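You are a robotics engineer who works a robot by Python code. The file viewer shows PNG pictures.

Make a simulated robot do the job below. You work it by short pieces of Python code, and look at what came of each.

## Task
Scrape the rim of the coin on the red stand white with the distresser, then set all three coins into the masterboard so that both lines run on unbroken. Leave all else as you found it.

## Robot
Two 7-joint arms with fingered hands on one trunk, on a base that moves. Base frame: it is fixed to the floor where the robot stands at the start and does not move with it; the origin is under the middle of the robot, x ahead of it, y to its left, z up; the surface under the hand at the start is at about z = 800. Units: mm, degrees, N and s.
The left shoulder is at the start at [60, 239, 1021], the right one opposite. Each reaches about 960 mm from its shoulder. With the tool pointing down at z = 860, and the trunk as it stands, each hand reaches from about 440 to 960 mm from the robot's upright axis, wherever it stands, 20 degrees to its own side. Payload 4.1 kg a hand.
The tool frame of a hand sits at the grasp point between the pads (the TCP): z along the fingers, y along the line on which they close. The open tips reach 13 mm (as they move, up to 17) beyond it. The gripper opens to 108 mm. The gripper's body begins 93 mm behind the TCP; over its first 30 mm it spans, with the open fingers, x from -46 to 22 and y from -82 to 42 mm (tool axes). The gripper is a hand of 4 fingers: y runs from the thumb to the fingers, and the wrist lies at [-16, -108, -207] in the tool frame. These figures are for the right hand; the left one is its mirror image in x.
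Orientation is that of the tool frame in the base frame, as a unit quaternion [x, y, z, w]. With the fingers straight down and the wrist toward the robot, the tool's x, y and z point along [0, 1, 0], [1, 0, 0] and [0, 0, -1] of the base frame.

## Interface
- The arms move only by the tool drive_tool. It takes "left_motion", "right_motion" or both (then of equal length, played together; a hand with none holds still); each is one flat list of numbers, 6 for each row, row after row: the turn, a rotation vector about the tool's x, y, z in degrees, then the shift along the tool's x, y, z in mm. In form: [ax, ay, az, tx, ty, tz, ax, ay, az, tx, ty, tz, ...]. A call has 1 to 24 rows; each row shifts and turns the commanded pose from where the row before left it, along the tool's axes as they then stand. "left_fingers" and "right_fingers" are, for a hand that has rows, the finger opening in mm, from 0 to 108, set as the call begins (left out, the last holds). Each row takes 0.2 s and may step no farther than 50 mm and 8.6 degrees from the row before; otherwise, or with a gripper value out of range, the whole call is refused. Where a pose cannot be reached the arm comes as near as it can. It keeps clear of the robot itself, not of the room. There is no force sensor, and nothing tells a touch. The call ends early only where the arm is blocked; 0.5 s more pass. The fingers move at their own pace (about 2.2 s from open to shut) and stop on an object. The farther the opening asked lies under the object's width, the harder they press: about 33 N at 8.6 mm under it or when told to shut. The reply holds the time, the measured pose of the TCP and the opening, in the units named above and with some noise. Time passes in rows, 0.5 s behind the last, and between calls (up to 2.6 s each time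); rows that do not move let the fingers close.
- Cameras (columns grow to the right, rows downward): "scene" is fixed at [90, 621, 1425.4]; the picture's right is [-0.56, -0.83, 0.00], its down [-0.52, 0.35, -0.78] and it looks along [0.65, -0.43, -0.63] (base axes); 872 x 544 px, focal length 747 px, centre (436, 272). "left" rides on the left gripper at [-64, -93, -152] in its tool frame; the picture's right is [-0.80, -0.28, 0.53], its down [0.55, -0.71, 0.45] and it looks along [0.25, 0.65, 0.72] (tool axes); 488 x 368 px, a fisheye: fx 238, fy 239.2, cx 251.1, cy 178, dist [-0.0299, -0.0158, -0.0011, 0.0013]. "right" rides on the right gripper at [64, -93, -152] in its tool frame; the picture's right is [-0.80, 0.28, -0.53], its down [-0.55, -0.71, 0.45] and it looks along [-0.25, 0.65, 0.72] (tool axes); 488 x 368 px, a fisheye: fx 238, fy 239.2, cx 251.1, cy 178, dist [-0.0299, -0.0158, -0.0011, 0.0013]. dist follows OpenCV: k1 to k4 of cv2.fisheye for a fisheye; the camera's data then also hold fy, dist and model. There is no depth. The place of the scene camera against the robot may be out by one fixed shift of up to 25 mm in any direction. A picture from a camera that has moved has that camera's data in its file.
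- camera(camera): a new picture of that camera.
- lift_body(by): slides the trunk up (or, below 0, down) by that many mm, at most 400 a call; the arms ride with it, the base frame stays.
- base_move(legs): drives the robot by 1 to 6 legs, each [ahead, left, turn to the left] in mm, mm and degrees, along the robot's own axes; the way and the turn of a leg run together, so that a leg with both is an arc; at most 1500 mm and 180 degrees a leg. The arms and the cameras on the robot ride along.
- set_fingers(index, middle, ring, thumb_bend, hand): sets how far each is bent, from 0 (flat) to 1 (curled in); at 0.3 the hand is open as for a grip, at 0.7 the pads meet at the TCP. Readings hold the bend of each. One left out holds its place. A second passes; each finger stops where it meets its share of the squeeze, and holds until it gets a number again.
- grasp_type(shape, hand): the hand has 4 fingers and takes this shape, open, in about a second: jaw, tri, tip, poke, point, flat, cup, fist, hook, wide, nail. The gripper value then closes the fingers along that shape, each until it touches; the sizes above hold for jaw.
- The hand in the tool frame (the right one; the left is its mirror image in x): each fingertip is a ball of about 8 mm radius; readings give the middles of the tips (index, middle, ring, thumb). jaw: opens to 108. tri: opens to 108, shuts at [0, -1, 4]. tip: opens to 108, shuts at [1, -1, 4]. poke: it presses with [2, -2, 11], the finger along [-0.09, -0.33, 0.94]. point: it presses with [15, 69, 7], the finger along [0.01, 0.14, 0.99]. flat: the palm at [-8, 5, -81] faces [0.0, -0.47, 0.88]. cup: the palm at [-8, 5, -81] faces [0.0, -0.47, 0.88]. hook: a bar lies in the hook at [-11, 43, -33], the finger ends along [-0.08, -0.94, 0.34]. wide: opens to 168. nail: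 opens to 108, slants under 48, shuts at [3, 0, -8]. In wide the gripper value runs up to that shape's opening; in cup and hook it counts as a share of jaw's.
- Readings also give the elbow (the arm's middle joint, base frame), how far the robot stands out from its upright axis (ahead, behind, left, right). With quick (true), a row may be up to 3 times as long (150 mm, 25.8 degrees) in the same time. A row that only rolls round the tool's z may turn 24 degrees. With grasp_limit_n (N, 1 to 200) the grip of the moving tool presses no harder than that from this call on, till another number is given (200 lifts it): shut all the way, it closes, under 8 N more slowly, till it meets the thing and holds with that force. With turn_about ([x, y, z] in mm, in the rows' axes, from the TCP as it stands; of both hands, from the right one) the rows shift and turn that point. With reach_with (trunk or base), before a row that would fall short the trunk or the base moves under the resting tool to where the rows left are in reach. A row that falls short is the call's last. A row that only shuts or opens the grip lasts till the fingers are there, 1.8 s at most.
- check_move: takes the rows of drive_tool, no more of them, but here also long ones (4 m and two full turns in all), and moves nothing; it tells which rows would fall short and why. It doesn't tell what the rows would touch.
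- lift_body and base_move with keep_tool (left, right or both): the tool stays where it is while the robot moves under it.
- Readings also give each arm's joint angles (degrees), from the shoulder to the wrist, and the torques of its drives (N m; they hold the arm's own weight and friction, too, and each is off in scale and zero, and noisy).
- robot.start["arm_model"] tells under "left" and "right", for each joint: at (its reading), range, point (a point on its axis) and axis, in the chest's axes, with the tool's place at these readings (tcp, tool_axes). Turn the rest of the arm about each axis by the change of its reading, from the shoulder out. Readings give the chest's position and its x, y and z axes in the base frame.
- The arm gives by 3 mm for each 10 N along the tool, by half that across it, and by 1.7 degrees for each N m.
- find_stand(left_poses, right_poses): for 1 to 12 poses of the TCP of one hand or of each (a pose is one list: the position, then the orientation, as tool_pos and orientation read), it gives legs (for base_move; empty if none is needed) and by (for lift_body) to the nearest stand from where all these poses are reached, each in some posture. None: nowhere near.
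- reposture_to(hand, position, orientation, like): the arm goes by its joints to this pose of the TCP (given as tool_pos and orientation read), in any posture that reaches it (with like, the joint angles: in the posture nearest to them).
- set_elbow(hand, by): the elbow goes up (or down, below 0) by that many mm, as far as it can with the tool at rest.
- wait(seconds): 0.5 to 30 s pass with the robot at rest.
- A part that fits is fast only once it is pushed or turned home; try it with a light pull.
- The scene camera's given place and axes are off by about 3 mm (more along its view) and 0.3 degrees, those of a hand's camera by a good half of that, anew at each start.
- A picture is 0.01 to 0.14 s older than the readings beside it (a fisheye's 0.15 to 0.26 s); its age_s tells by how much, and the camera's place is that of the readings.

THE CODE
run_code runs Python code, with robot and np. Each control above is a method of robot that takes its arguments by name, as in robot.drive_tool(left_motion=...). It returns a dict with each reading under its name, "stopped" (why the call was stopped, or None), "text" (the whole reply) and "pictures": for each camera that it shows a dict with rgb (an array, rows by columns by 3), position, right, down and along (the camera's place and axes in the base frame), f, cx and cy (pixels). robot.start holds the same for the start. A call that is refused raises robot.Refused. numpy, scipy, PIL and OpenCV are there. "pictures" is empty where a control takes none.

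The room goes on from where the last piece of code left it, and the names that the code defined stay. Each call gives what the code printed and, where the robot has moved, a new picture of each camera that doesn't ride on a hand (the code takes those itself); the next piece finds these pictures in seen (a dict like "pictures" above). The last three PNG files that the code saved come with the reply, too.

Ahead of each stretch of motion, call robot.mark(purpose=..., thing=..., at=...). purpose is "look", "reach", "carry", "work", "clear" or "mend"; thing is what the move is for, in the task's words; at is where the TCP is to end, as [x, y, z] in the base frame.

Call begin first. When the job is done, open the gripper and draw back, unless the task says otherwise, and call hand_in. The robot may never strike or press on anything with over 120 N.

Request:
begin()

```text
The code runs in /workdir/runs/start0.
time: 0.0
left_tool_pos: [383.7, 554.1, 945.8]
left_orientation: [0.707, 0.707, 0.0, -0.001]
left_gripper_width: 107.5
left_shape: jaw
left_bend: [0.3, 0.3, 0.3, 0.3]
left_fingertips: [[-9.5, 61.0, 4.4], [10.3, 61.6, 3.5], [28.7, 61.6, 0.4], [7.0, -60.5, 2.1]]
left_joint angles: [-26.4, 74.9, 58.2, 131.9, 86.7, -88.4, 23.6]
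left_joint torques: [4.5, 17.19, 10.19, -0.61, -1.05, 0.56, 0.08]
left_elbow: [-5.9, 610.9, 958.5]
right_tool_pos: [551.7, 105.2, 938.7]
right_orientation: [0.707, 0.707, -0.001, 0.0]
right_gripper_width: 107.6
right_shape: jaw
right_bend: [0.3, 0.3, 0.3, 0.3]
right_fingertips: [[9.0, 60.2, 4.6], [-9.7, 61.7, 3.7], [-28.2, 62.3, -0.2], [-6.5, -61.1, 1.4]]
right_joint angles: [99.0, 26.7, -62.9, 95.2, -115.1, 98.4, -95.3]
right_joint torques: [29.59, 5.6, 7.06, -0.46, -0.17, -0.22, -0.05]
right_elbow: [465.6, -244.6, 1125.0]
trunk travel left (down, up): [-525.0, 415.0]
robot x, y, heading: [-0.2, 3.4, 0.2]
stands out: [634.0, 289.0, 682.0, 318.0]
chest position: [2.8, 2.2, 1018.7]
chest axes: [[1.0, 0.0, -0.0029], [0.0, 1.0, -0.0024], [0.0029, 0.0024, 1.0]]
at 0 s; pictures: scene
```

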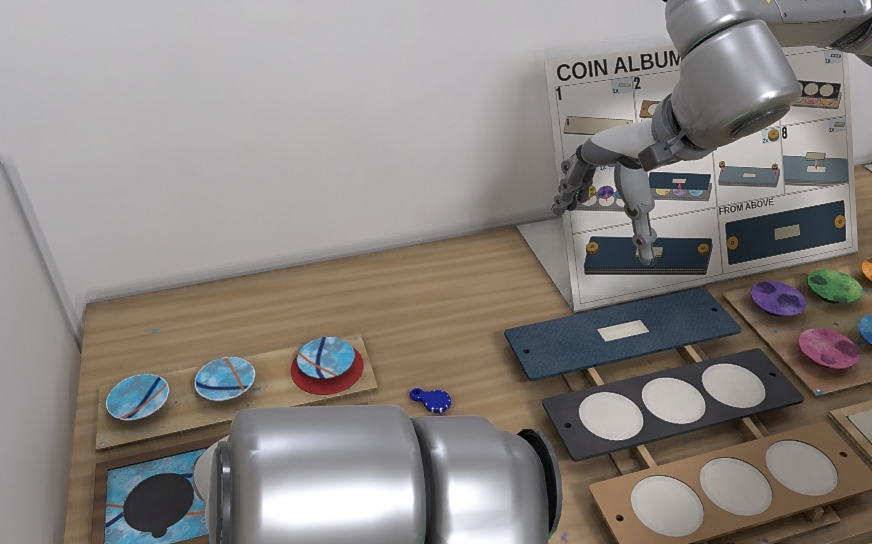

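```python
from PIL import Image
import cv2, json
print(robot.start.keys())
print(robot.start["arm_model"])
def save(p,name,scale=1):
    im=Image.fromarray(np.asarray(p['rgb']).astype(np.uint8))
    if scale!=1: im=im.resize((int(im.width*scale),int(im.height*scale)),Image.LANCZOS)
    im.save(name)
P={}
for c in ['scene','left','right']:
    r=robot.camera(camera=c)
    P[c]=r['pictures'][c]
    print({k:v for k,v in P[c].items() if k!='rgb'})
    save(P[c],c+'.png',2)
print(r['text'])
```

```text
dict_keys(['stopped', 'text', 'time', 'left_tool_pos', 'left_orientation', 'left_gripper_width', 'left_shape', 'left_bend', 'left_fingertips', 'left_joint angles', 'left_joint torques', 'left_elbow', 'right_tool_pos', 'right_orientation', 'right_gripper_width', 'right_shape', 'right_bend', 'right_fingertips', 'right_joint angles', 'right_joint torques', 'right_elbow', 'trunk travel left (down, up)', 'robot x, y, heading', 'stands out', 'chest position', 'chest axes', 'pictures', 'arm_model'])
{'left': {'at': [-26.4, 74.9, 58.2, 131.91, 86.74, -88.37, 23.61], 'range': [[-66.0, 170.0], [-23.0, 147.0], [-147.0, 147.0], [2.0, 144.0], [-164.0, 164.0], [-115.0, 115.0], [-172.0, 172.0]], 'point': [[67.1, 163.2, 0.9], [57.4, 236.1, 3.2], [30.2, 345.2, -20.4], [-8.4, 609.5, -58.9], [81.5, 595.9, 3.4], [269.7, 565.2, 138.6], [303.0, 565.4, 94.8]], 'axis': [[0.0009, -0.9546, -0.2978], [0.8969, 0.1324, -0.4219], [0.237, -0.9495, 0.2057], [0.5655, -0.0373, -0.8239], [-0.7462, 0.4023, -0.5304], [-0.3185, -0.9154, -0.2462], [-0.6056, -0.0033, 0.7958]], 'slides': [False, False, False, False, False, False, False], 'tcp': [378.9, 549.9, -67.9], 'tool_axes': [[-0.0002, 1.0, 0.004], [1.0, 0.0002, 0.0047], [0.0047, 0.004, -1.0]]}, 'right': {'at': [99.05, 26.67, -62.91, 95.18, -115.06, 98.42, -95.33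], 'range': [[-66.0, 170.0], [-23.0, 147.0], [-147.0, 147.0], [2.0, 144.0], [-164.0, 164.0], [-115.0, 115.0], [-172.0, 172.0]], 'point': [[67.1, -168.1, 0.1], [88.5, -234.3, 24.0], [200.3, -247.2, 46.9], [463.5, -246.3, 106.5], [492.6, -143.1, 132.0], [437.5, 84.1, 132.2], [470.8, 84.2, 88.4]], 'axis': [[-0.0008, -0.956, 0.2932], [0.16, -0.2896, -0.9437], [0.9735, -0.112, 0.1994], [-0.2169, -0.1751, 0.9604], [-0.0156, 0.9843, 0.176], [-0.7923, 0.0952, -0.6027], [0.6056, 0.0031, -0.7957]], 'slides': [False, False, False, False, False, False, False], 'tcp': [546.7, 101.1, -74.2], 'tool_axes': [[0.0, 1.0, 0.0039], [1.0, 0.0, 0.0048], [0.0048, 0.0039, -1.0]]}}
{'position': array([  90. ,  621. , 1425.4]), 'right': array([-0.5551, -0.8318,  0.    ]), 'down': array([-0.5212,  0.3478, -0.7794]), 'along': array([ 0.6483, -0.4326, -0.6266]), 'f': 747.3, 'cx': 436.0, 'cy': 272.0, 'age_s': 0.116}
{'position': array([ 291.7,  489.9, 1096.7]), 'right': array([-0.2842, -0.7975, -0.5323]), 'down': array([-0.7048,  0.5502, -0.4479]), 'along': array([ 0.65  ,  0.2479, -0.7184]), 'f': 238.0, 'cx': 251.1, 'cy': 178.0, 'fy': 239.2, 'dist': array([-0.0299, -0.0158, -0.0011,  0.0013]), 'model': 'fisheye', 'age_s': 0.187}
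{'position': array([ 460.3,  170.4, 1090.6]), 'right': array([ 0.2833, -0.7968,  0.5337]), 'down': array([-0.7063, -0.5498, -0.446 ]), 'along': array([ 0.6488, -0.2505, -0.7185]), 'f': 238.0, 'cx': 251.1, 'cy': 178.0, 'fy': 239.2, 'dist': array([-0.0299, -0.0158, -0.0011,  0.0013]), 'model': 'fisheye', 'age_s': 0.211}
taken
at 0 s; pictures: scene.png, left.png, right.png
```

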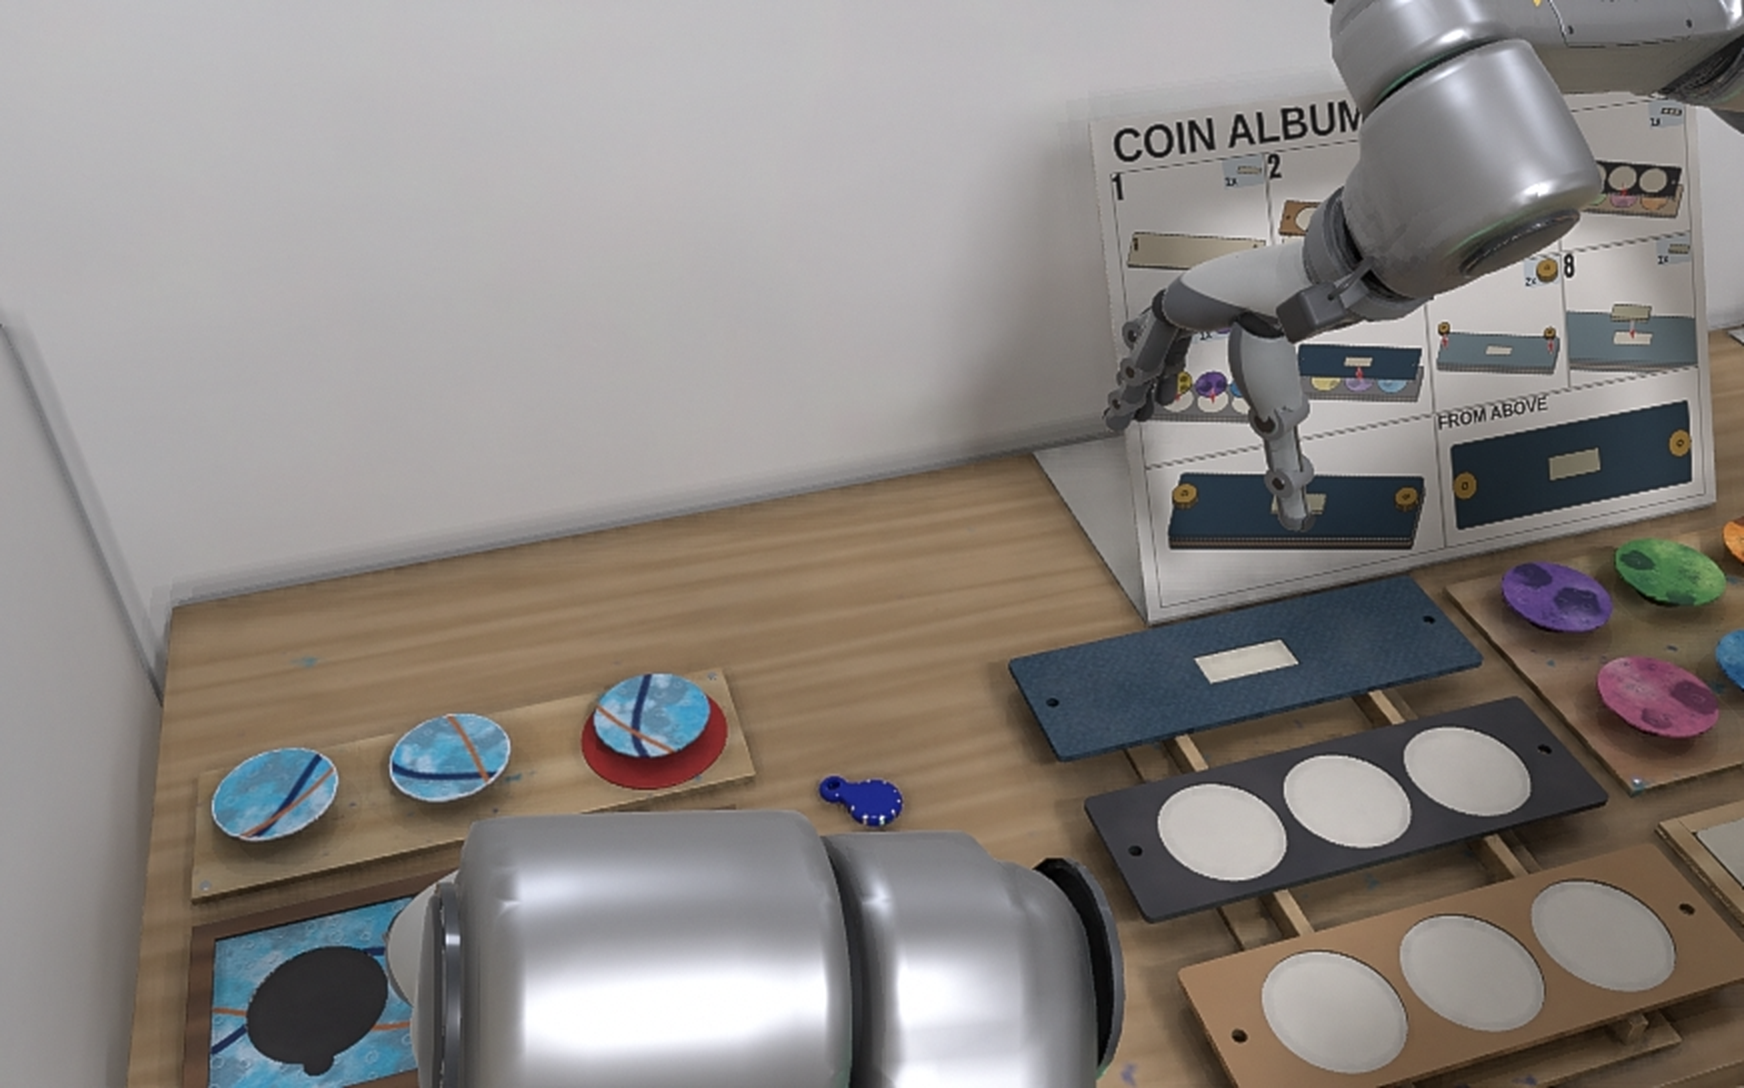

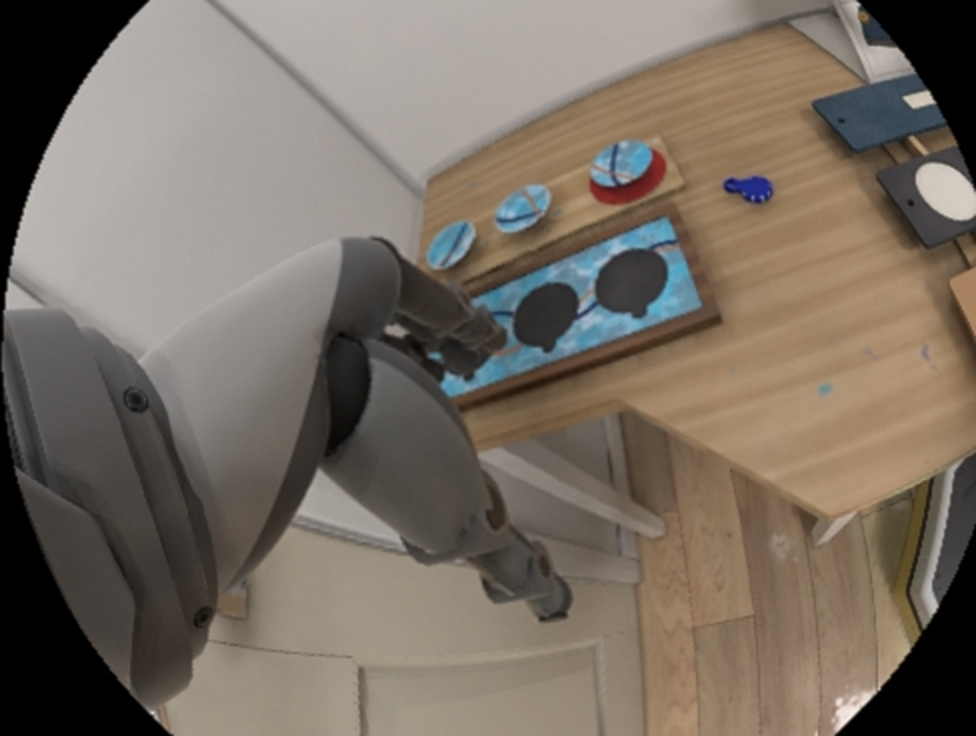

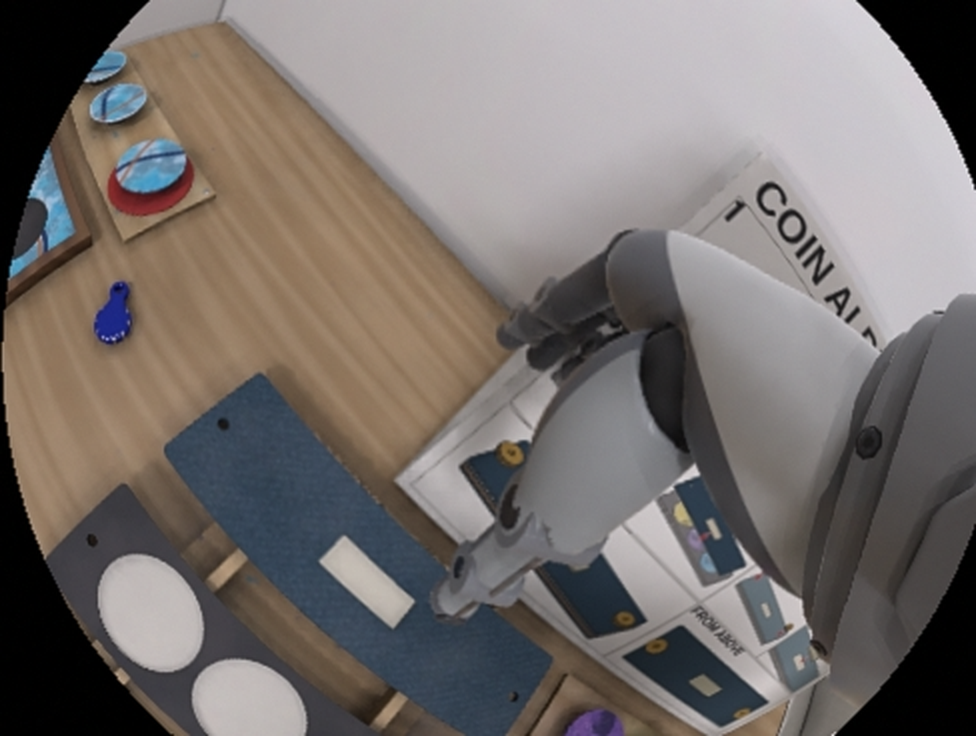

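```python
from scipy.spatial.transform import Rotation as Rot
from scipy.optimize import least_squares
def camR(p): return np.stack([p['right'],p['down'],p['along']],1).astype(float)
def ray(p,uv):
    uv=np.atleast_2d(np.array(uv,float))
    if p.get('model')=='fisheye':
        x=(uv[:,0]-p['cx'])/p['f']; y=(uv[:,1]-p['cy'])/p['fy']
        td=np.hypot(x,y); th=td.copy(); k=p['dist']
        for _ in range(20):
            f=th*(1+k[0]*th**2+k[1]*th**4+k[2]*th**6+k[3]*th**8)-td
            df=1+3*k[0]*th**2+5*k[1]*th**4+7*k[2]*th**6+9*k[3]*th**8
            th-=f/df
        s=np.sin(th)/np.maximum(td,1e-9)
        d=np.stack([x*s,y*s,np.cos(th)],1)
    else:
        d=np.stack([(uv[:,0]-p['cx'])/p['f'],(uv[:,1]-p['cy'])/p['f'],np.ones(len(uv))],1)
        d/=np.linalg.norm(d,axis=1,keepdims=True)
    return d@camR(p).T
def proj(p,X):
    X=np.atleast_2d(np.array(X,float)); c=(X-p['position'])@camR(p)
    if p.get('model')=='fisheye':
        r=np.hypot(c[:,0],c[:,1]); th=np.arctan2(r,c[:,2]); k=p['dist']
        td=th*(1+k[0]*th**2+k[1]*th**4+k[2]*th**6+k[3]*th**8)
        return np.stack([p['cx']+p['f']*td*c[:,0]/np.maximum(r,1e-9),p['cy']+p['fy']*td*c[:,1]/np.maximum(r,1e-9)],1)
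    return np.stack([p['cx']+p['f']*c[:,0]/c[:,2],p['cy']+p['f']*c[:,1]/c[:,2]],1)
def onz(p,uv,z):
    d=ray(p,uv); t=(z-p['position'][2])/d[:,2]
    return p['position']+d*t[:,None]
def tri(obs):
    A=np.zeros((3,3));b=np.zeros(3)
    for p,uv in obs:
        d=ray(p,uv)[0];M=np.eye(3)-np.outer(d,d);A+=M;b+=M@p['position']
    X=np.linalg.solve(A,b)
    return X,[np.round(proj(p,X)[0]-uv,1) for p,uv in obs]
def crop(p,box,name,s=8):
    im=Image.fromarray(np.asarray(p['rgb']).astype(np.uint8)).crop(box)
    im=im.resize((im.width*s,im.height*s),Image.BICUBIC); im.save(name); return im
def ortho(p,z,xr,yr,s=4):
    # top view: up = +x, left = +y
    xs=np.arange(xr[1],xr[0],-1/s); ys=np.arange(yr[1],yr[0],-1/s)
    Y,X=np.meshgrid(ys,xs)
    uv=proj(p,np.stack([X.ravel(),Y.ravel(),np.full(X.size,z)],1)).astype(np.float32)
    return cv2.remap(np.asarray(p['rgb']).astype(np.uint8),uv[:,0].reshape(X.shape),uv[:,1].reshape(X.shape),cv2.INTER_CUBIC)
def avg(cam,n=6):
    ps=[robot.camera(camera=cam)['pictures'][cam] for _ in range(n)]
    q=dict(ps[-1]); q['rgb']=np.mean([p['rgb'].astype(float) for p in ps],0).round().astype(np.uint8)
    for k in ['position','right','down','along']: q[k]=np.mean([p[k] for p in ps],0)
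    return q
P0={c:avg(c) for c in ['scene','left','right']}
print(robot.camera(camera='scene').keys())
crop(P0['scene'],(390,365,480,435),'a.png',12)
crop(P0['scene'],(90,320,390,460),'b.png',5)
crop(P0['left'],(190,50,410,220),'c.png',6)
for nm,s,l,r in [('red coin',(326,358),(311,82),(76,83)),('dist',(438,400),(378,94),(56,162)),('corner',(377,388),(343,93),(107,98)),('blue hole',(526,351),(421,60.5),(111.5,212))]:
    print(nm,tri([(P0['left'],l),(P0['right'],r)]),tri([(P0['scene'],s),(P0['left'],l),(P0['right'],r)]))
```

```text
dict_keys(['stopped', 'text', 'taken', 'pictures'])
red coin (array([658.56901178, 401.89882293, 819.40662615]), [array([-0.4, -0.3]), array([-0.2,  0.6])]) (array([654.46261595, 398.32400447, 823.10882566]), [array([-4.,  1.]), array([ 1.4, -1.8]), array([-0.6,  1.1])])
dist (array([548.28410327, 326.61350402, 804.89315321]), [array([0., 0.]), array([ 0., -0.])]) (array([544.91562773, 322.8944285 , 808.88654822]), [array([-6.2,  0.9]), array([ 2.4, -1.7]), array([-0.3,  1.8])])
corner (array([679.57904516, 352.18133913, 764.91541826]), [array([-9.5, -9.2]), array([-6.4, 15.4])]) (array([659.70775614, 347.20180633, 768.25748988]), [array([-14.5, -16.3]), array([-3.2, -7.4]), array([-11.8,  22.4])])
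blue hole (array([536.40075616, 215.77229075, 827.1439162 ]), [array([-0.6, -0.3]), array([-0.1,  1.1])]) (array([533.38425279, 212.8230911 , 831.0600425 ]), [array([-6.6,  1.6]), array([ 1.3, -1.9]), array([0.6, 3.6])])
at 0 s; pictures: a.png, b.png, c.png
```

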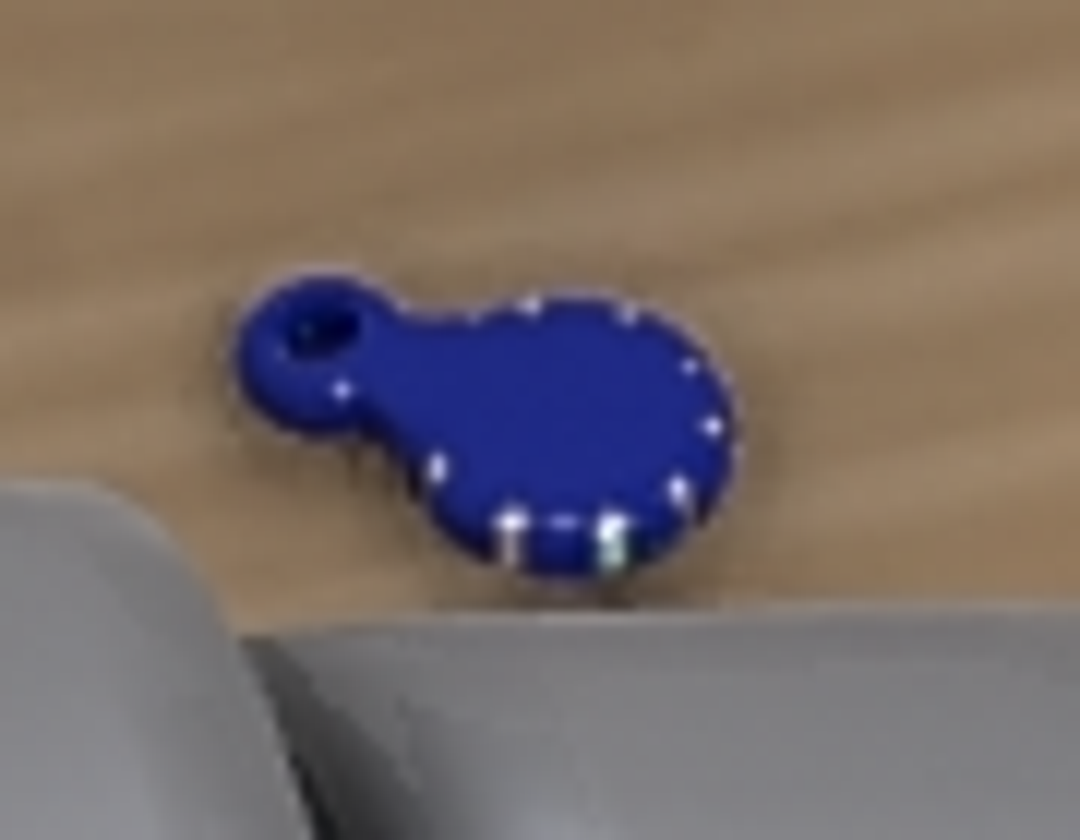

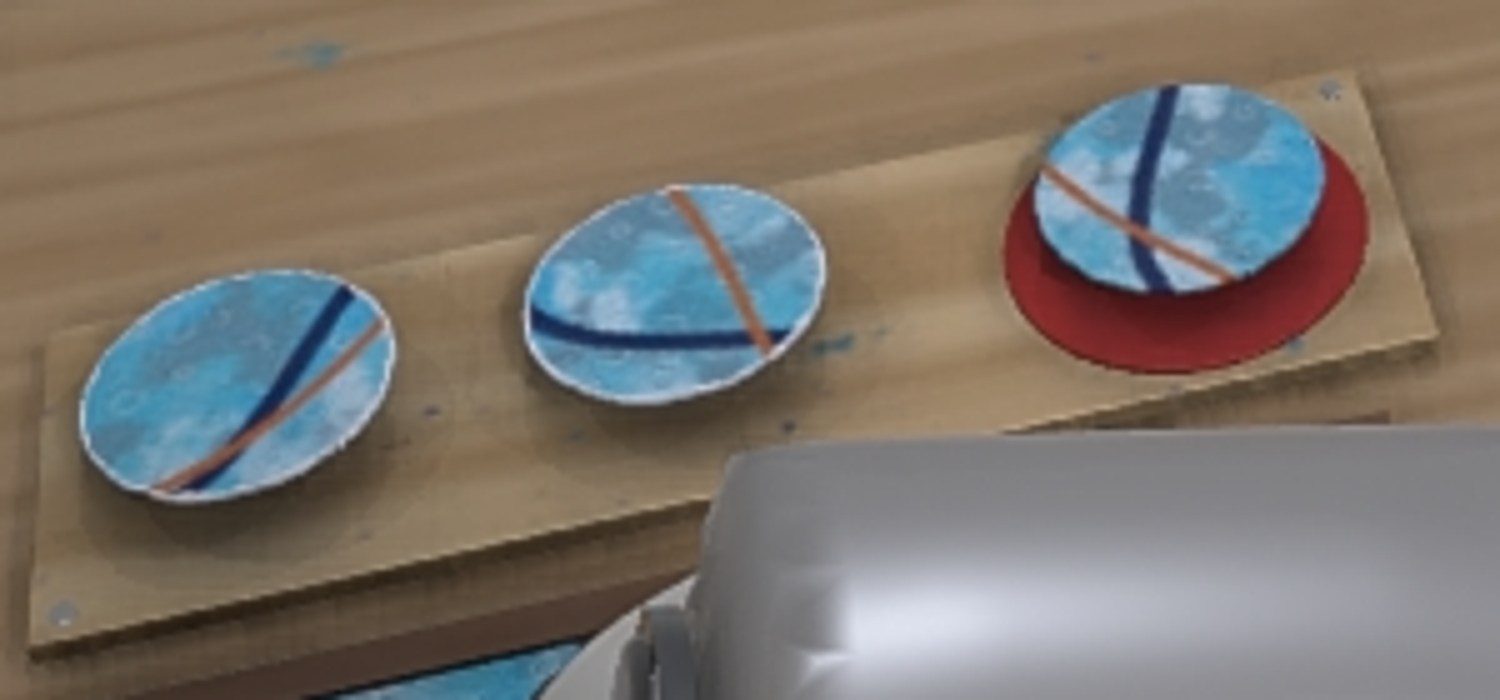

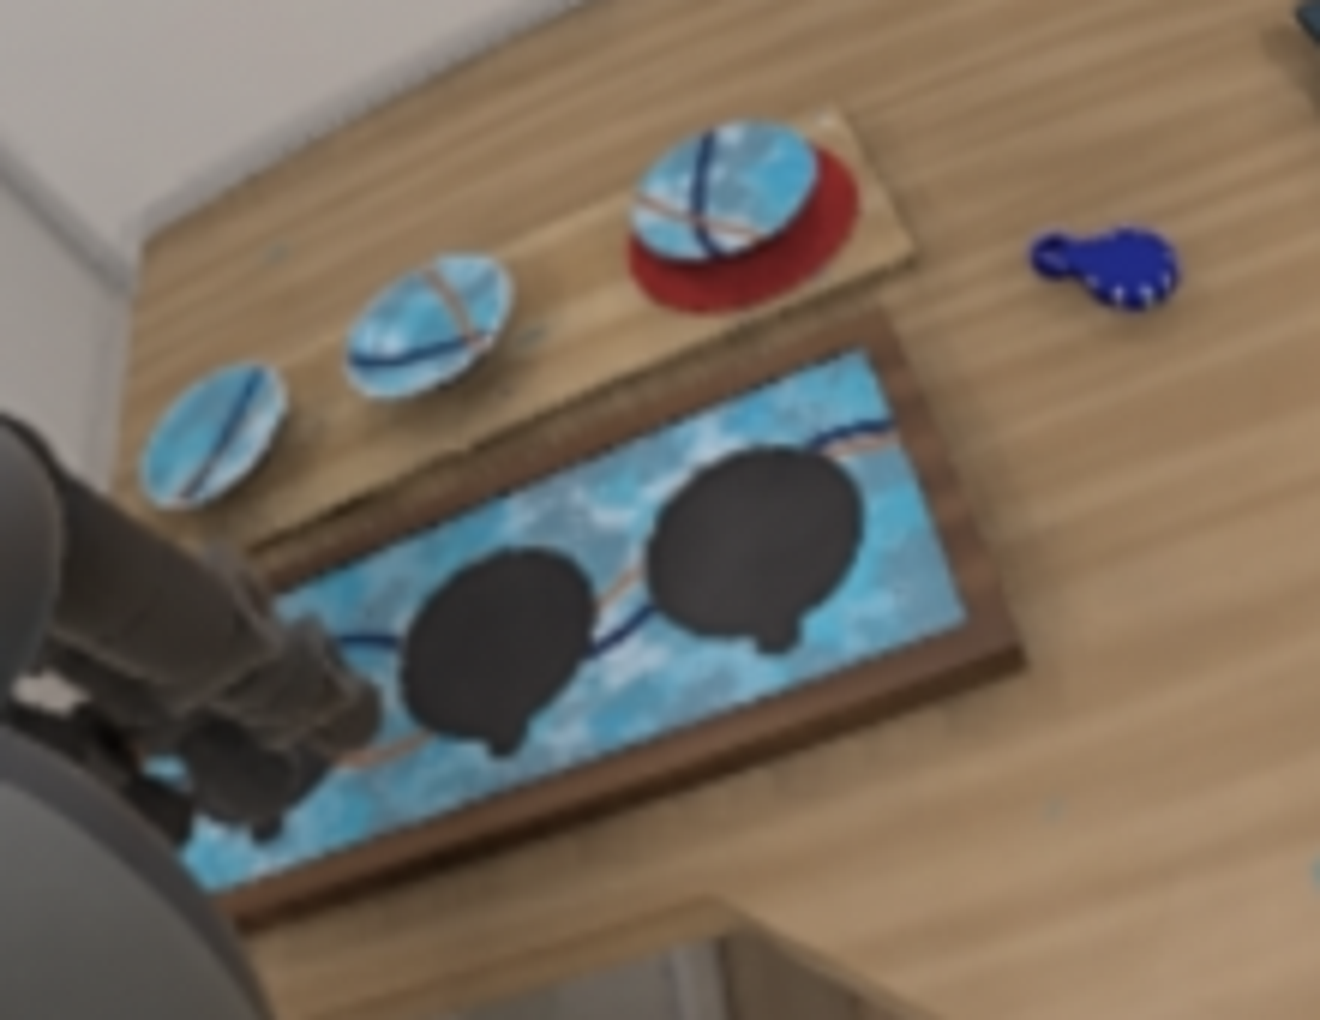

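```python
def grid(im,xr,yr,s,step=20):
    im=np.ascontiguousarray(im.copy())
    for x in range(int(np.ceil(xr[0]/step)*step),int(xr[1])+1,step):
        v=int((xr[1]-x)*s); cv2.line(im,(0,v),(12,v),(255,255,0),1); cv2.putText(im,str(x),(14,v+4),0,0.45,(255,255,0),1)
        for y in range(int(np.ceil(yr[0]/step)*step),int(yr[1])+1,step):
            u=int((yr[1]-y)*s); cv2.drawMarker(im,(u,v),(255,255,0),cv2.MARKER_CROSS,5,1)
    for y in range(int(np.ceil(yr[0]/step)*step),int(yr[1])+1,step):
        u=int((yr[1]-y)*s); cv2.putText(im,str(y),(u-14,14),0,0.45,(255,255,0),1)
    return im
xr=(440,860);yr=(270,720)
Image.fromarray(grid(ortho(P0['left'],815,xr,yr,3),xr,yr,3)).save('a.png')
Image.fromarray(grid(ortho(P0['scene'],815,xr,yr,3),xr,yr,3)).save('b.png')
crop(P0['right'],(0,0,130,190),'c.png',7)
```

```text
at 0 s; pictures: a.png, b.png, c.png
```

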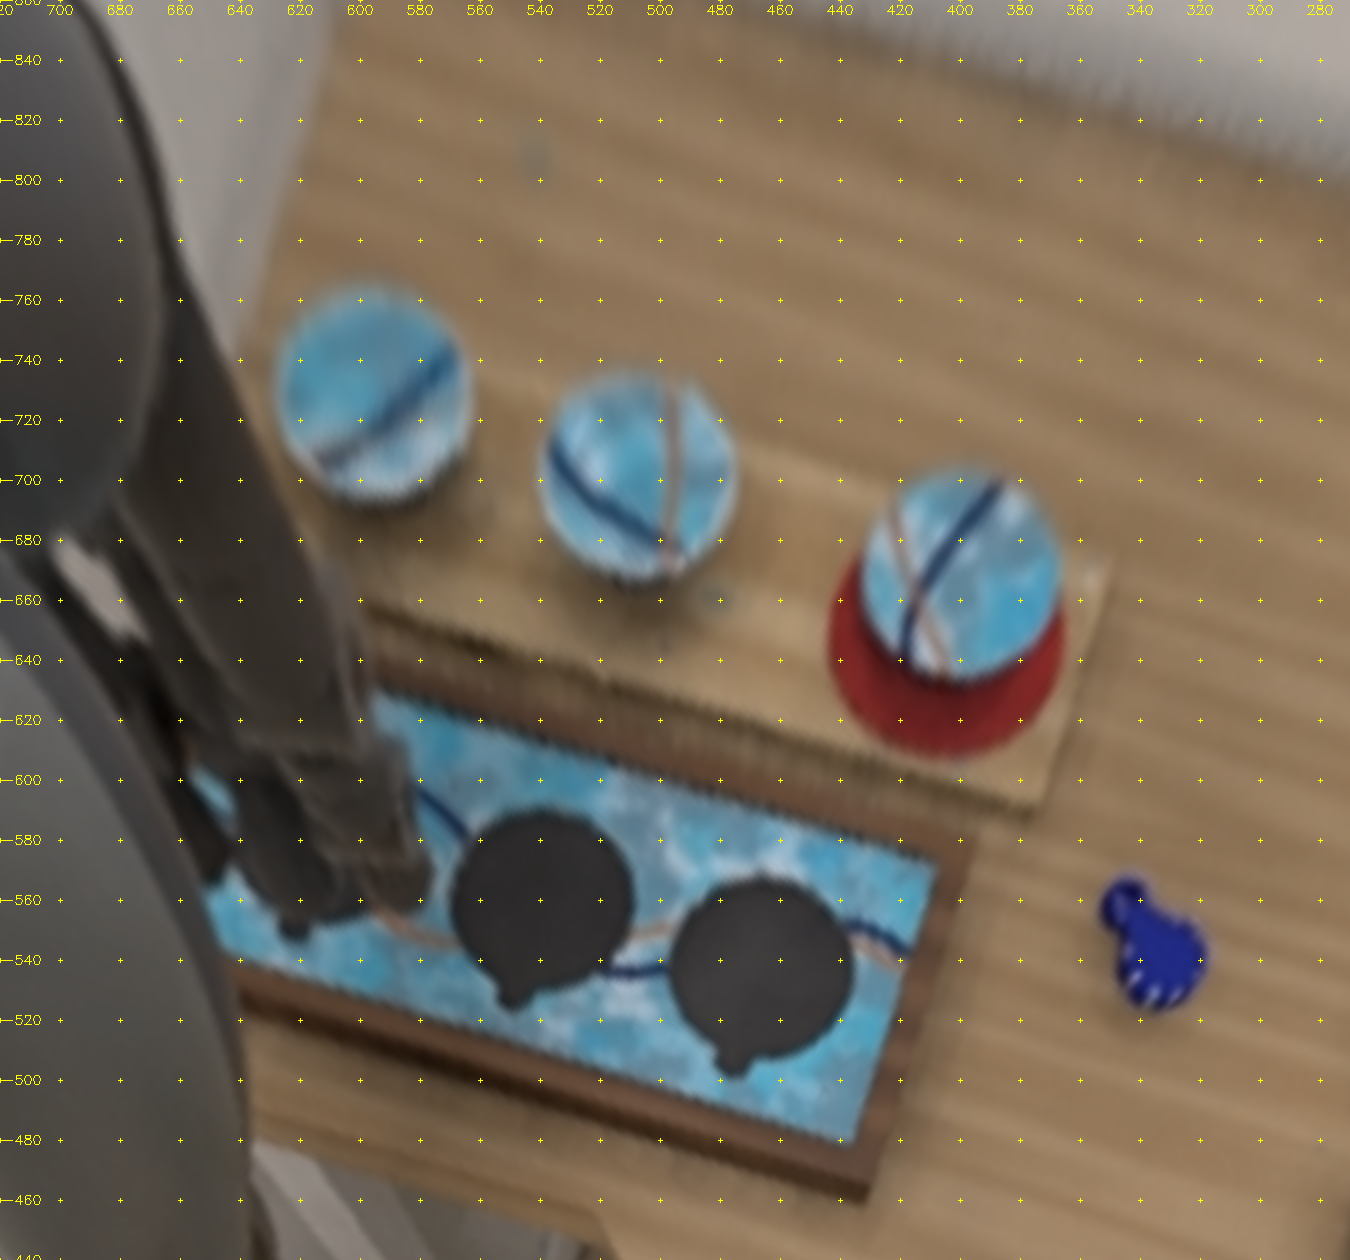

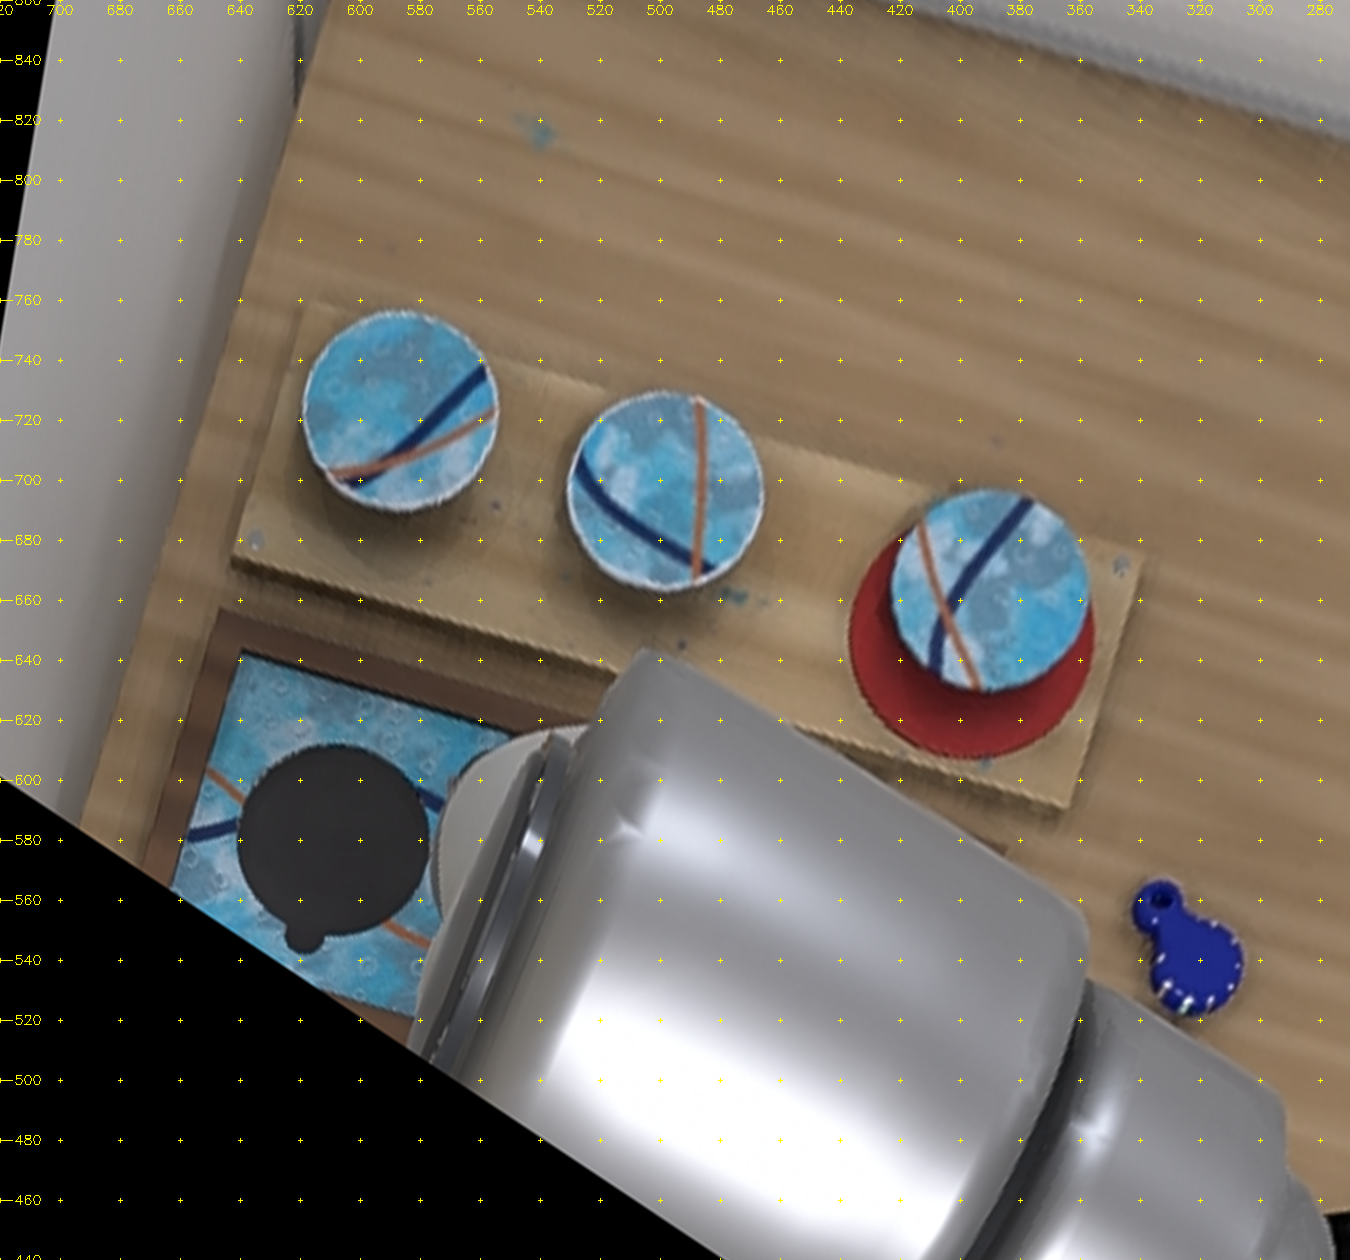

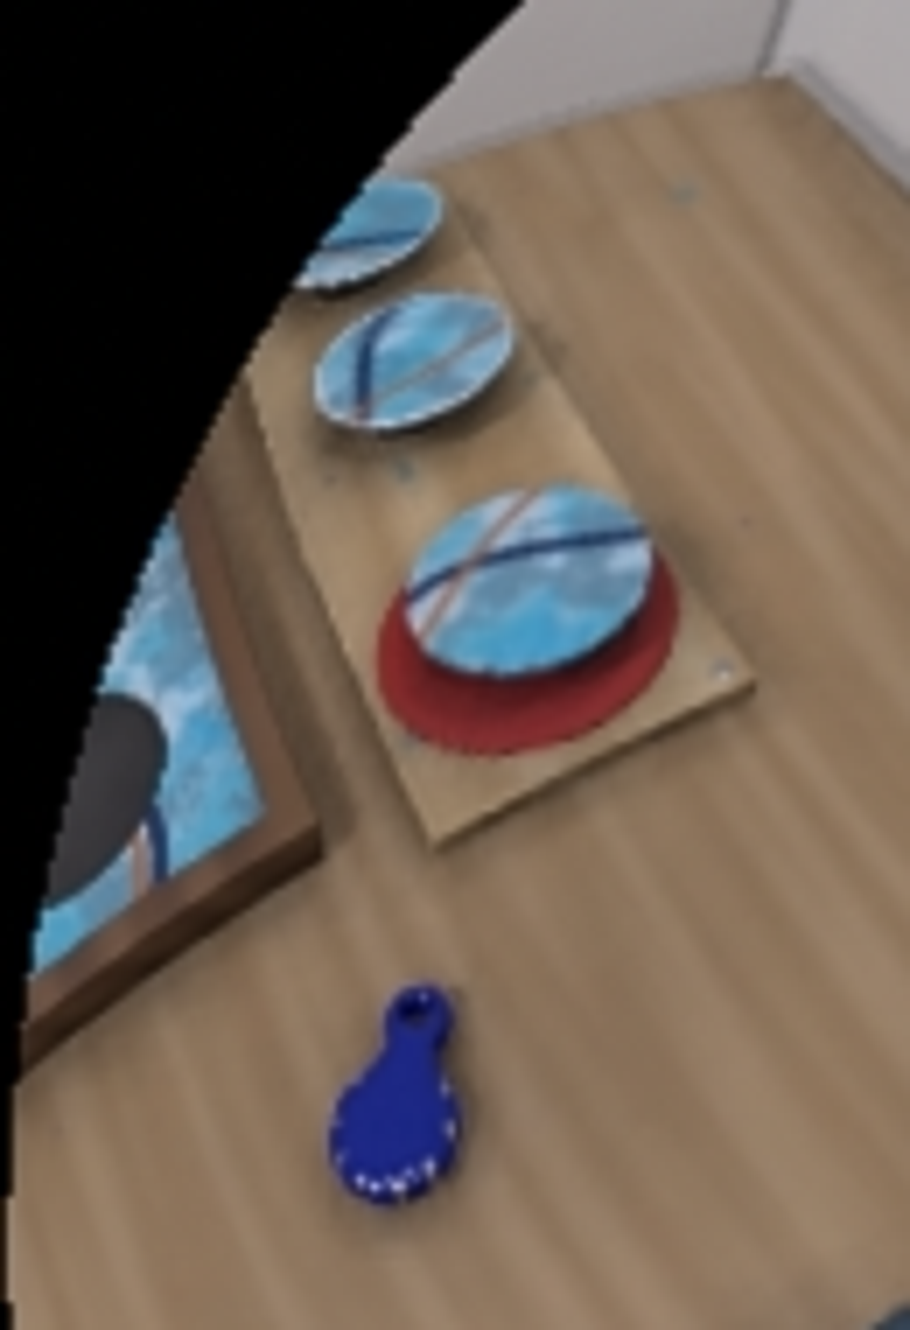

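```python
def patch(p,C,h=20,s=3):
    return ortho(p,C[2],(C[0]-h,C[0]+h),(C[1]-h,C[1]+h),s)
def norm3(a,sig):
    a=cv2.GaussianBlur(a.astype(np.float32),(0,0),sig)
    return a-a.mean((0,1))
def match(pref,p,C,h=15,srch=18,s=3,sig=3):
    A=norm3(patch(pref,C,h,s),sig); B=norm3(patch(p,C,h+srch,s),sig)
    r=cv2.matchTemplate(B,A,cv2.TM_CCOEFF_NORMED); i,j=np.unravel_index(r.argmax(),r.shape)
    di=dj=0
    if 0<i<r.shape[0]-1 and 0<j<r.shape[1]-1:
        di=0.5*(r[i-1,j]-r[i+1,j])/(r[i-1,j]-2*r[i,j]+r[i+1,j]); dj=0.5*(r[i,j-1]-r[i,j+1])/(r[i,j-1]-2*r[i,j]+r[i,j+1])
    X=np.array(C,float)+[-((i+di)/s-srch),-((j+dj)/s-srch),0]
    return proj(p,X)[0],r.max()
S,L,Rr=P0['scene'],P0['left'],P0['right']
feats={ # scene pixel, z guess, half size, cams
'redcoin':((326,358),825,20,'LR'),'coinM':((225,379),825,24,'LR'),'coinL':((137,397),825,22,'L'),
'dist':((433,399),806,22,'LR'),'plankcorner':((377,387),806,10,'LR'),'screw':((355.5,337.7),806,9,'LR'),
'bluehole':((526,351),828,9,'LR'),'label':((623,330),828,32,'R'),'bluehole2':((714,309),828,9,'R'),
'blackhole':((567,425),828,9,'LR'),'blackdisc':((611,416),828,36,'R'),'blackdisc2':((674,400),828,34,'R'),'spot':((153,330),800,12,'LR'),'spot2':((257,388),806,8,'LR'),
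'bluecorner':((505,331),828,10,'LR'),'blackcorner':((543,402),828,10,'LR')}
OBS={}
for k,(uv,z,h,cs) in feats.items():
    C=onz(S,uv,z)[0]; o={'S':np.array(uv,float)}
    txt=''
    for c in cs:
        pp={'L':L,'R':Rr}[c]; u,sc=match(S,pp,C,h); txt+=f' {c} {u.round(1)} {sc:.2f}'
        if sc>0.7:o[c]=u
    OBS[k]=o; print(k,C.round(1),txt)
```

```text
redcoin [651.6 394.6 825. ]  L [310.3  81.2] 0.95 R [73.5 82.1] 0.97
coinM [684.1 500.7 825. ]  L [260.5 104. ] 0.92 R [57.4 50.6] 0.91
coinL [711.2 588.  825. ]  L [224.3 122.1] 0.87
dist [548.6 318.9 806. ]  L [375.4  93.3] 0.95 R [ 57.7 158.2] 0.81
plankcorner [597.7 361.  806. ]  L [342.1  91.5] 0.93 R [ 61.5 119.6] 0.70
screw [680.1 342.6 806. ]  L [326.3  69.1] 0.80 R [102.4  95. ] 0.93
bluehole [533.5 203.1 828. ]  L [420.2  60. ] 0.96 R [111.  211.5] 0.98
label [497.7  87.4 828. ]  R [183.8 291.2] 0.99
bluehole2 [463.6 -29.9 828. ]  R [257.4 348. ] 0.88
blackhole [427.6 235.6 828. ]  L [454.6 101. ] 0.98 R [ 45.4 269.3] 0.98
blackdisc [411.4 190.  828. ]  R [ 73.2 307.2] 0.99
blackdisc2 [390.4 119.6 828. ]  R [123.2 352.5] 0.67
spot [834.6 538.5 800. ]  L [235.5  91.6] 0.81 R [97.6 27. ] 0.87
spot2 [670.3 472.4 806. ]  L [276.  105.9] 0.85 R [62.  61.7] 0.80
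bluecorner [572.6 202.6 828. ]  L [405.9  51.1] 0.96 R [141.8 184.6] 0.83
blackcorner [464.8 236.  828. ]  L [438.1  87.9] 0.97 R [ 61.2 243.8] 0.94
at 0 s; pictures: none, as the robot has not moved
```

```python
def adj(p,v):
    q=dict(p); q['position']=p['position']+v[:3]; Rm=Rot.from_rotvec(np.radians(v[3:6])).as_matrix()
    for k in ['right','down','along']: q[k]=Rm@p[k]
    return q
names=[k for k in OBS if len(OBS[k])>1]
X0=np.array([onz(S,OBS[k]['S'],feats[k][1])[0] for k in names])
def res(v):
    cs={'S':adj(S,v[0:6]),'L':adj(L,v[6:12]),'R':adj(Rr,v[12:18])}; X=v[18:].reshape(-1,3); r=[]
    for k,x in zip(names,X):
        for c,u in OBS[k].items(): r+=list((proj(cs[c],x)[0]-u)/0.35)
    r+=list(v[0:3]/14)+list(v[3:6]/0.25)+list(v[6:9]/1.5)+list(v[9:12]/0.2)+list(v[12:15]/1.5)+list(v[15:18]/0.2)
    Z={k:x[2] for k,x in zip(names,X)}
    for a,b in [('redcoin','coinM'),('coinM','coinL'),('bluehole','label'),('bluehole','bluehole2'),('blackhole','blackdisc'),('plankcorner','screw'),('screw','spot2'),('bluehole','blackhole')]: r.append((Z[a]-Z[b])/0.5)
    r.append((Z['spot']-800)/3); r.append((Z['dist']-806)/3)
    return np.array(r)
sol=least_squares(res,np.r_[np.zeros(18),X0.ravel()],loss='soft_l1')
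print(sol.x[:18].reshape(3,6).round(2),sol.cost)
for k,x in zip(names,sol.x[18:].reshape(-1,3)): print(k,x.round(1))
vS=sol.x[:6]; Sc=adj(S,vS); Lc=adj(L,sol.x[6:12]); Rc=adj(Rr,sol.x[12:18])
xr=(0,900);yr=(-100,900)
Image.fromarray(grid(ortho(Lc,800,xr,yr,1.4),xr,yr,1.4,50)).save('a.png')
```

```text
[[ 1.125e+01  7.500e+00 -9.710e+00  2.000e-02 -4.000e-02 -1.000e-01]
 [ 1.600e-01 -9.000e-02  4.700e-01  1.000e-02  5.000e-02  1.900e-01]
 [-2.600e-01  1.000e-02 -8.000e-02  6.000e-02  4.000e-02 -5.000e-02]] 54.750447668389306
redcoin [654.8 404.4 824.1]
coinM [687.2 508.9 824. ]
coinL [714.3 595.  824. ]
dist [554.  329.4 804.2]
plankcorner [600.6 371.8 806.8]
screw [681.2 354.1 807. ]
bluehole [536.9 217.1 828.4]
label [501.7 103.2 828.4]
bluehole2 [467.6 -11.8 828.5]
blackhole [433.  249.2 828.2]
blackdisc [417.6 203.6 827.7]
spot [834.5 546.2 800.4]
spot2 [672.8 482.2 807. ]
bluecorner [590.1 204.  813.9]
blackcorner [470.8 247.8 825.9]
at 0 s; pictures: a.png
```

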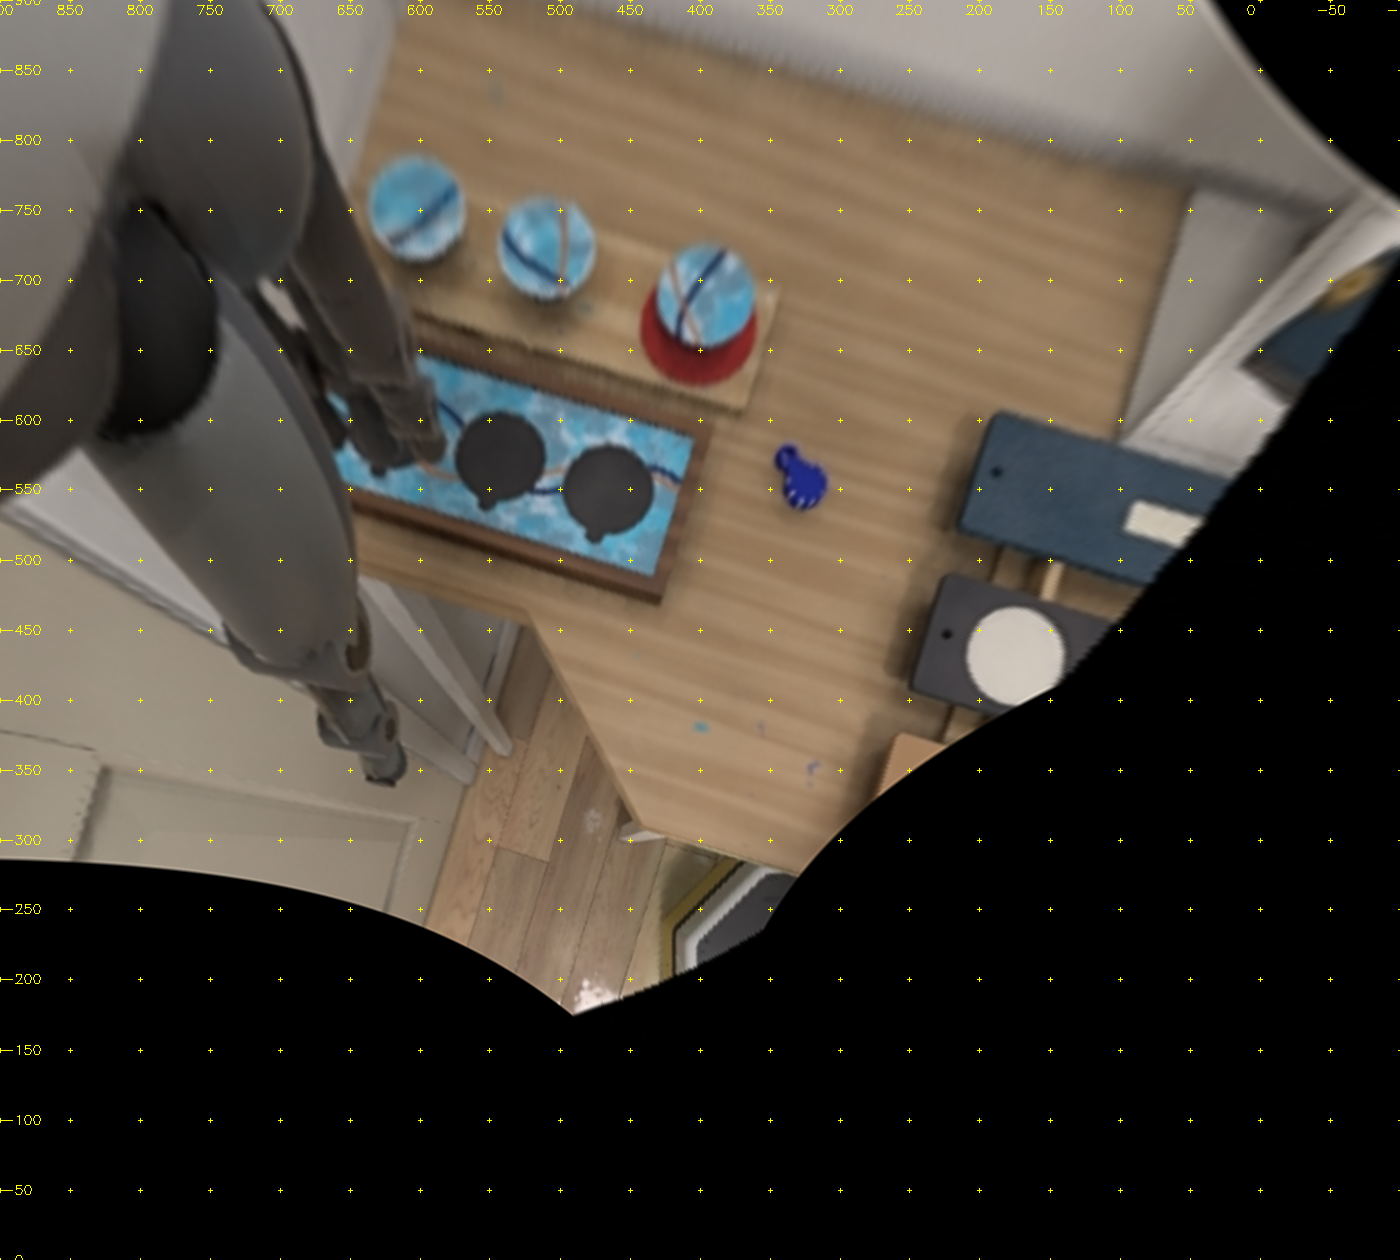

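```python
AM=robot.start['arm_model']
def fk(side,q,full=False):
    m=AM[side]; Rm=np.eye(3); t=np.zeros(3); pts=[];axs=[]
    for i in range(7):
        a=np.array(m['axis'][i]);a=a/np.linalg.norm(a); p=np.array(m['point'][i])
        pts.append(Rm@p+t); axs.append(Rm@a)
        Ri=Rot.from_rotvec(a*np.radians(q[i]-m['at'][i])).as_matrix()
        t=t+Rm@(p-Ri@p); Rm=Rm@Ri
    T=Rm@np.array(m['tcp'])+t; A=Rm@np.array(m['tool_axes']).T
    return (T,A,np.array(pts),np.array(axs)) if full else (T,A)
def Rz(d): return Rot.from_euler('z',d,degrees=True).as_matrix()
R0=np.array([[0,1,0],[1,0,0],[0,0,-1.]]).T
def toolR(yaw,ty=0,tx=0):
    return Rz(yaw)@R0@Rot.from_euler('y',ty,degrees=True).as_matrix()@Rot.from_euler('x',tx,degrees=True).as_matrix()
def ik(side,pos,Rm,q0,ch=(0,0,1020,0),it=60,marg=3):
    C=Rz(ch[3]); p=C.T@(np.array(pos,float)-np.array(ch[:3])); Rt=C.T@Rm
    rg=np.array(AM[side]['range']); lo=rg[:,0]+marg; hi=rg[:,1]-marg; q=np.clip(np.array(q0,float),lo,hi)
    for _ in range(it):
        T,A,pts,axs=fk(side,q,True)
        e=np.r_[p-T,200*Rot.from_matrix(Rt@A.T).as_rotvec()]
        if np.linalg.norm(e)<0.3: break
        J=np.vstack([np.cross(axs,T-pts).T,200*axs.T])
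        free=np.ones(7,bool)
        for _2 in range(3):
            Jf=J*free; dq=np.degrees(Jf.T@np.linalg.solve(Jf@Jf.T+400*np.eye(6),e))
            bad=((q<=lo)&(dq<0))|((q>=hi)&(dq>0))
            if not bad.any(): break
            free&=~bad
        dq*=min(1,20/max(np.abs(dq).max(),1e-9)); q=np.clip(q+dq,lo,hi)
    T,A,pts,axs=fk(side,q,True)
    e=np.r_[p-T,200*Rot.from_matrix(Rt@A.T).as_rotvec()]
    return q,np.linalg.norm(e),pts@C.T+np.array(ch[:3])
qL0=robot.start['left_joint angles'];qR0=robot.start['right_joint angles']
# room corner (vertical line) from scene, left, right
def az_line(p,uvs):
    d=ray(p,uvs); a=np.arctan2(d[:,1],d[:,0]); return p['position'][:2],np.degrees(a)
print(az_line(Sc,[(2,165),(40,255),(78,345)]),az_line(Lc,[(107,2),(160,48),(208,93)]),az_line(Rc,[(111.5,1),(109,9)]))
print('table far-left corner',onz(Sc,(87,303),800),onz(Lc,(214,90),800),'left edge',onz(Sc,(64,540),800))
print('floor-wall',onz(Lc,[(319,290),(320,330),(321,360),(313,225)],0))
print('front edge',onz(Lc,[(414,258),(487,225),(311,200),(240,224)],800))
print('leg foot',onz(Lc,[(408,271),(330,265)],0)); print('base',onz(Lc,[(450,290),(465,245),(460,320)],100),onz(Lc,[(450,290),(465,245),(460,320)],200))
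```

```text
(array([101.24705598, 628.50405266]), array([-0.05649143, -0.07509336, -0.09761167])) (array([291.85712507, 489.81273299]), array([12.12009982, 11.80009224, 11.47748123])) (array([460.03921816, 170.41116667]), array([43.34619266, 43.33263021]))
table far-left corner [[930.17166662 599.42789032 800.        ]] [[925.35040814 599.46380619 800.        ]] left edge [[603.36849011 699.9945715  800.        ]]
floor-wall [[471.04636697 765.0891539    0.        ]
 [285.19288168 833.4928216    0.        ]
 [134.45328791 881.95162712   0.        ]
 [783.40942679 657.79954937   0.        ]]
front edge [[311.15464847 442.23622906 800.        ]
 [274.77929986 330.26442828 800.        ]
 [460.10786083 521.41653653 800.        ]
 [491.21286681 640.05776156 800.        ]]
leg foot [[328.98025057 365.93601372   0.        ]
 [555.83681217 668.91179854   0.        ]]
base [[135.3575475  254.14998686 100.        ]
 [248.44132713 103.94209677 100.        ]
 [-22.18658423 260.77810388 100.        ]] [[151.0519244  277.78314942 200.        ]
 [252.79522959 142.63868171 200.        ]
 [  9.30692144 283.74657348 200.        ]]
at 0 s; pictures: none, as the robot has not moved
```

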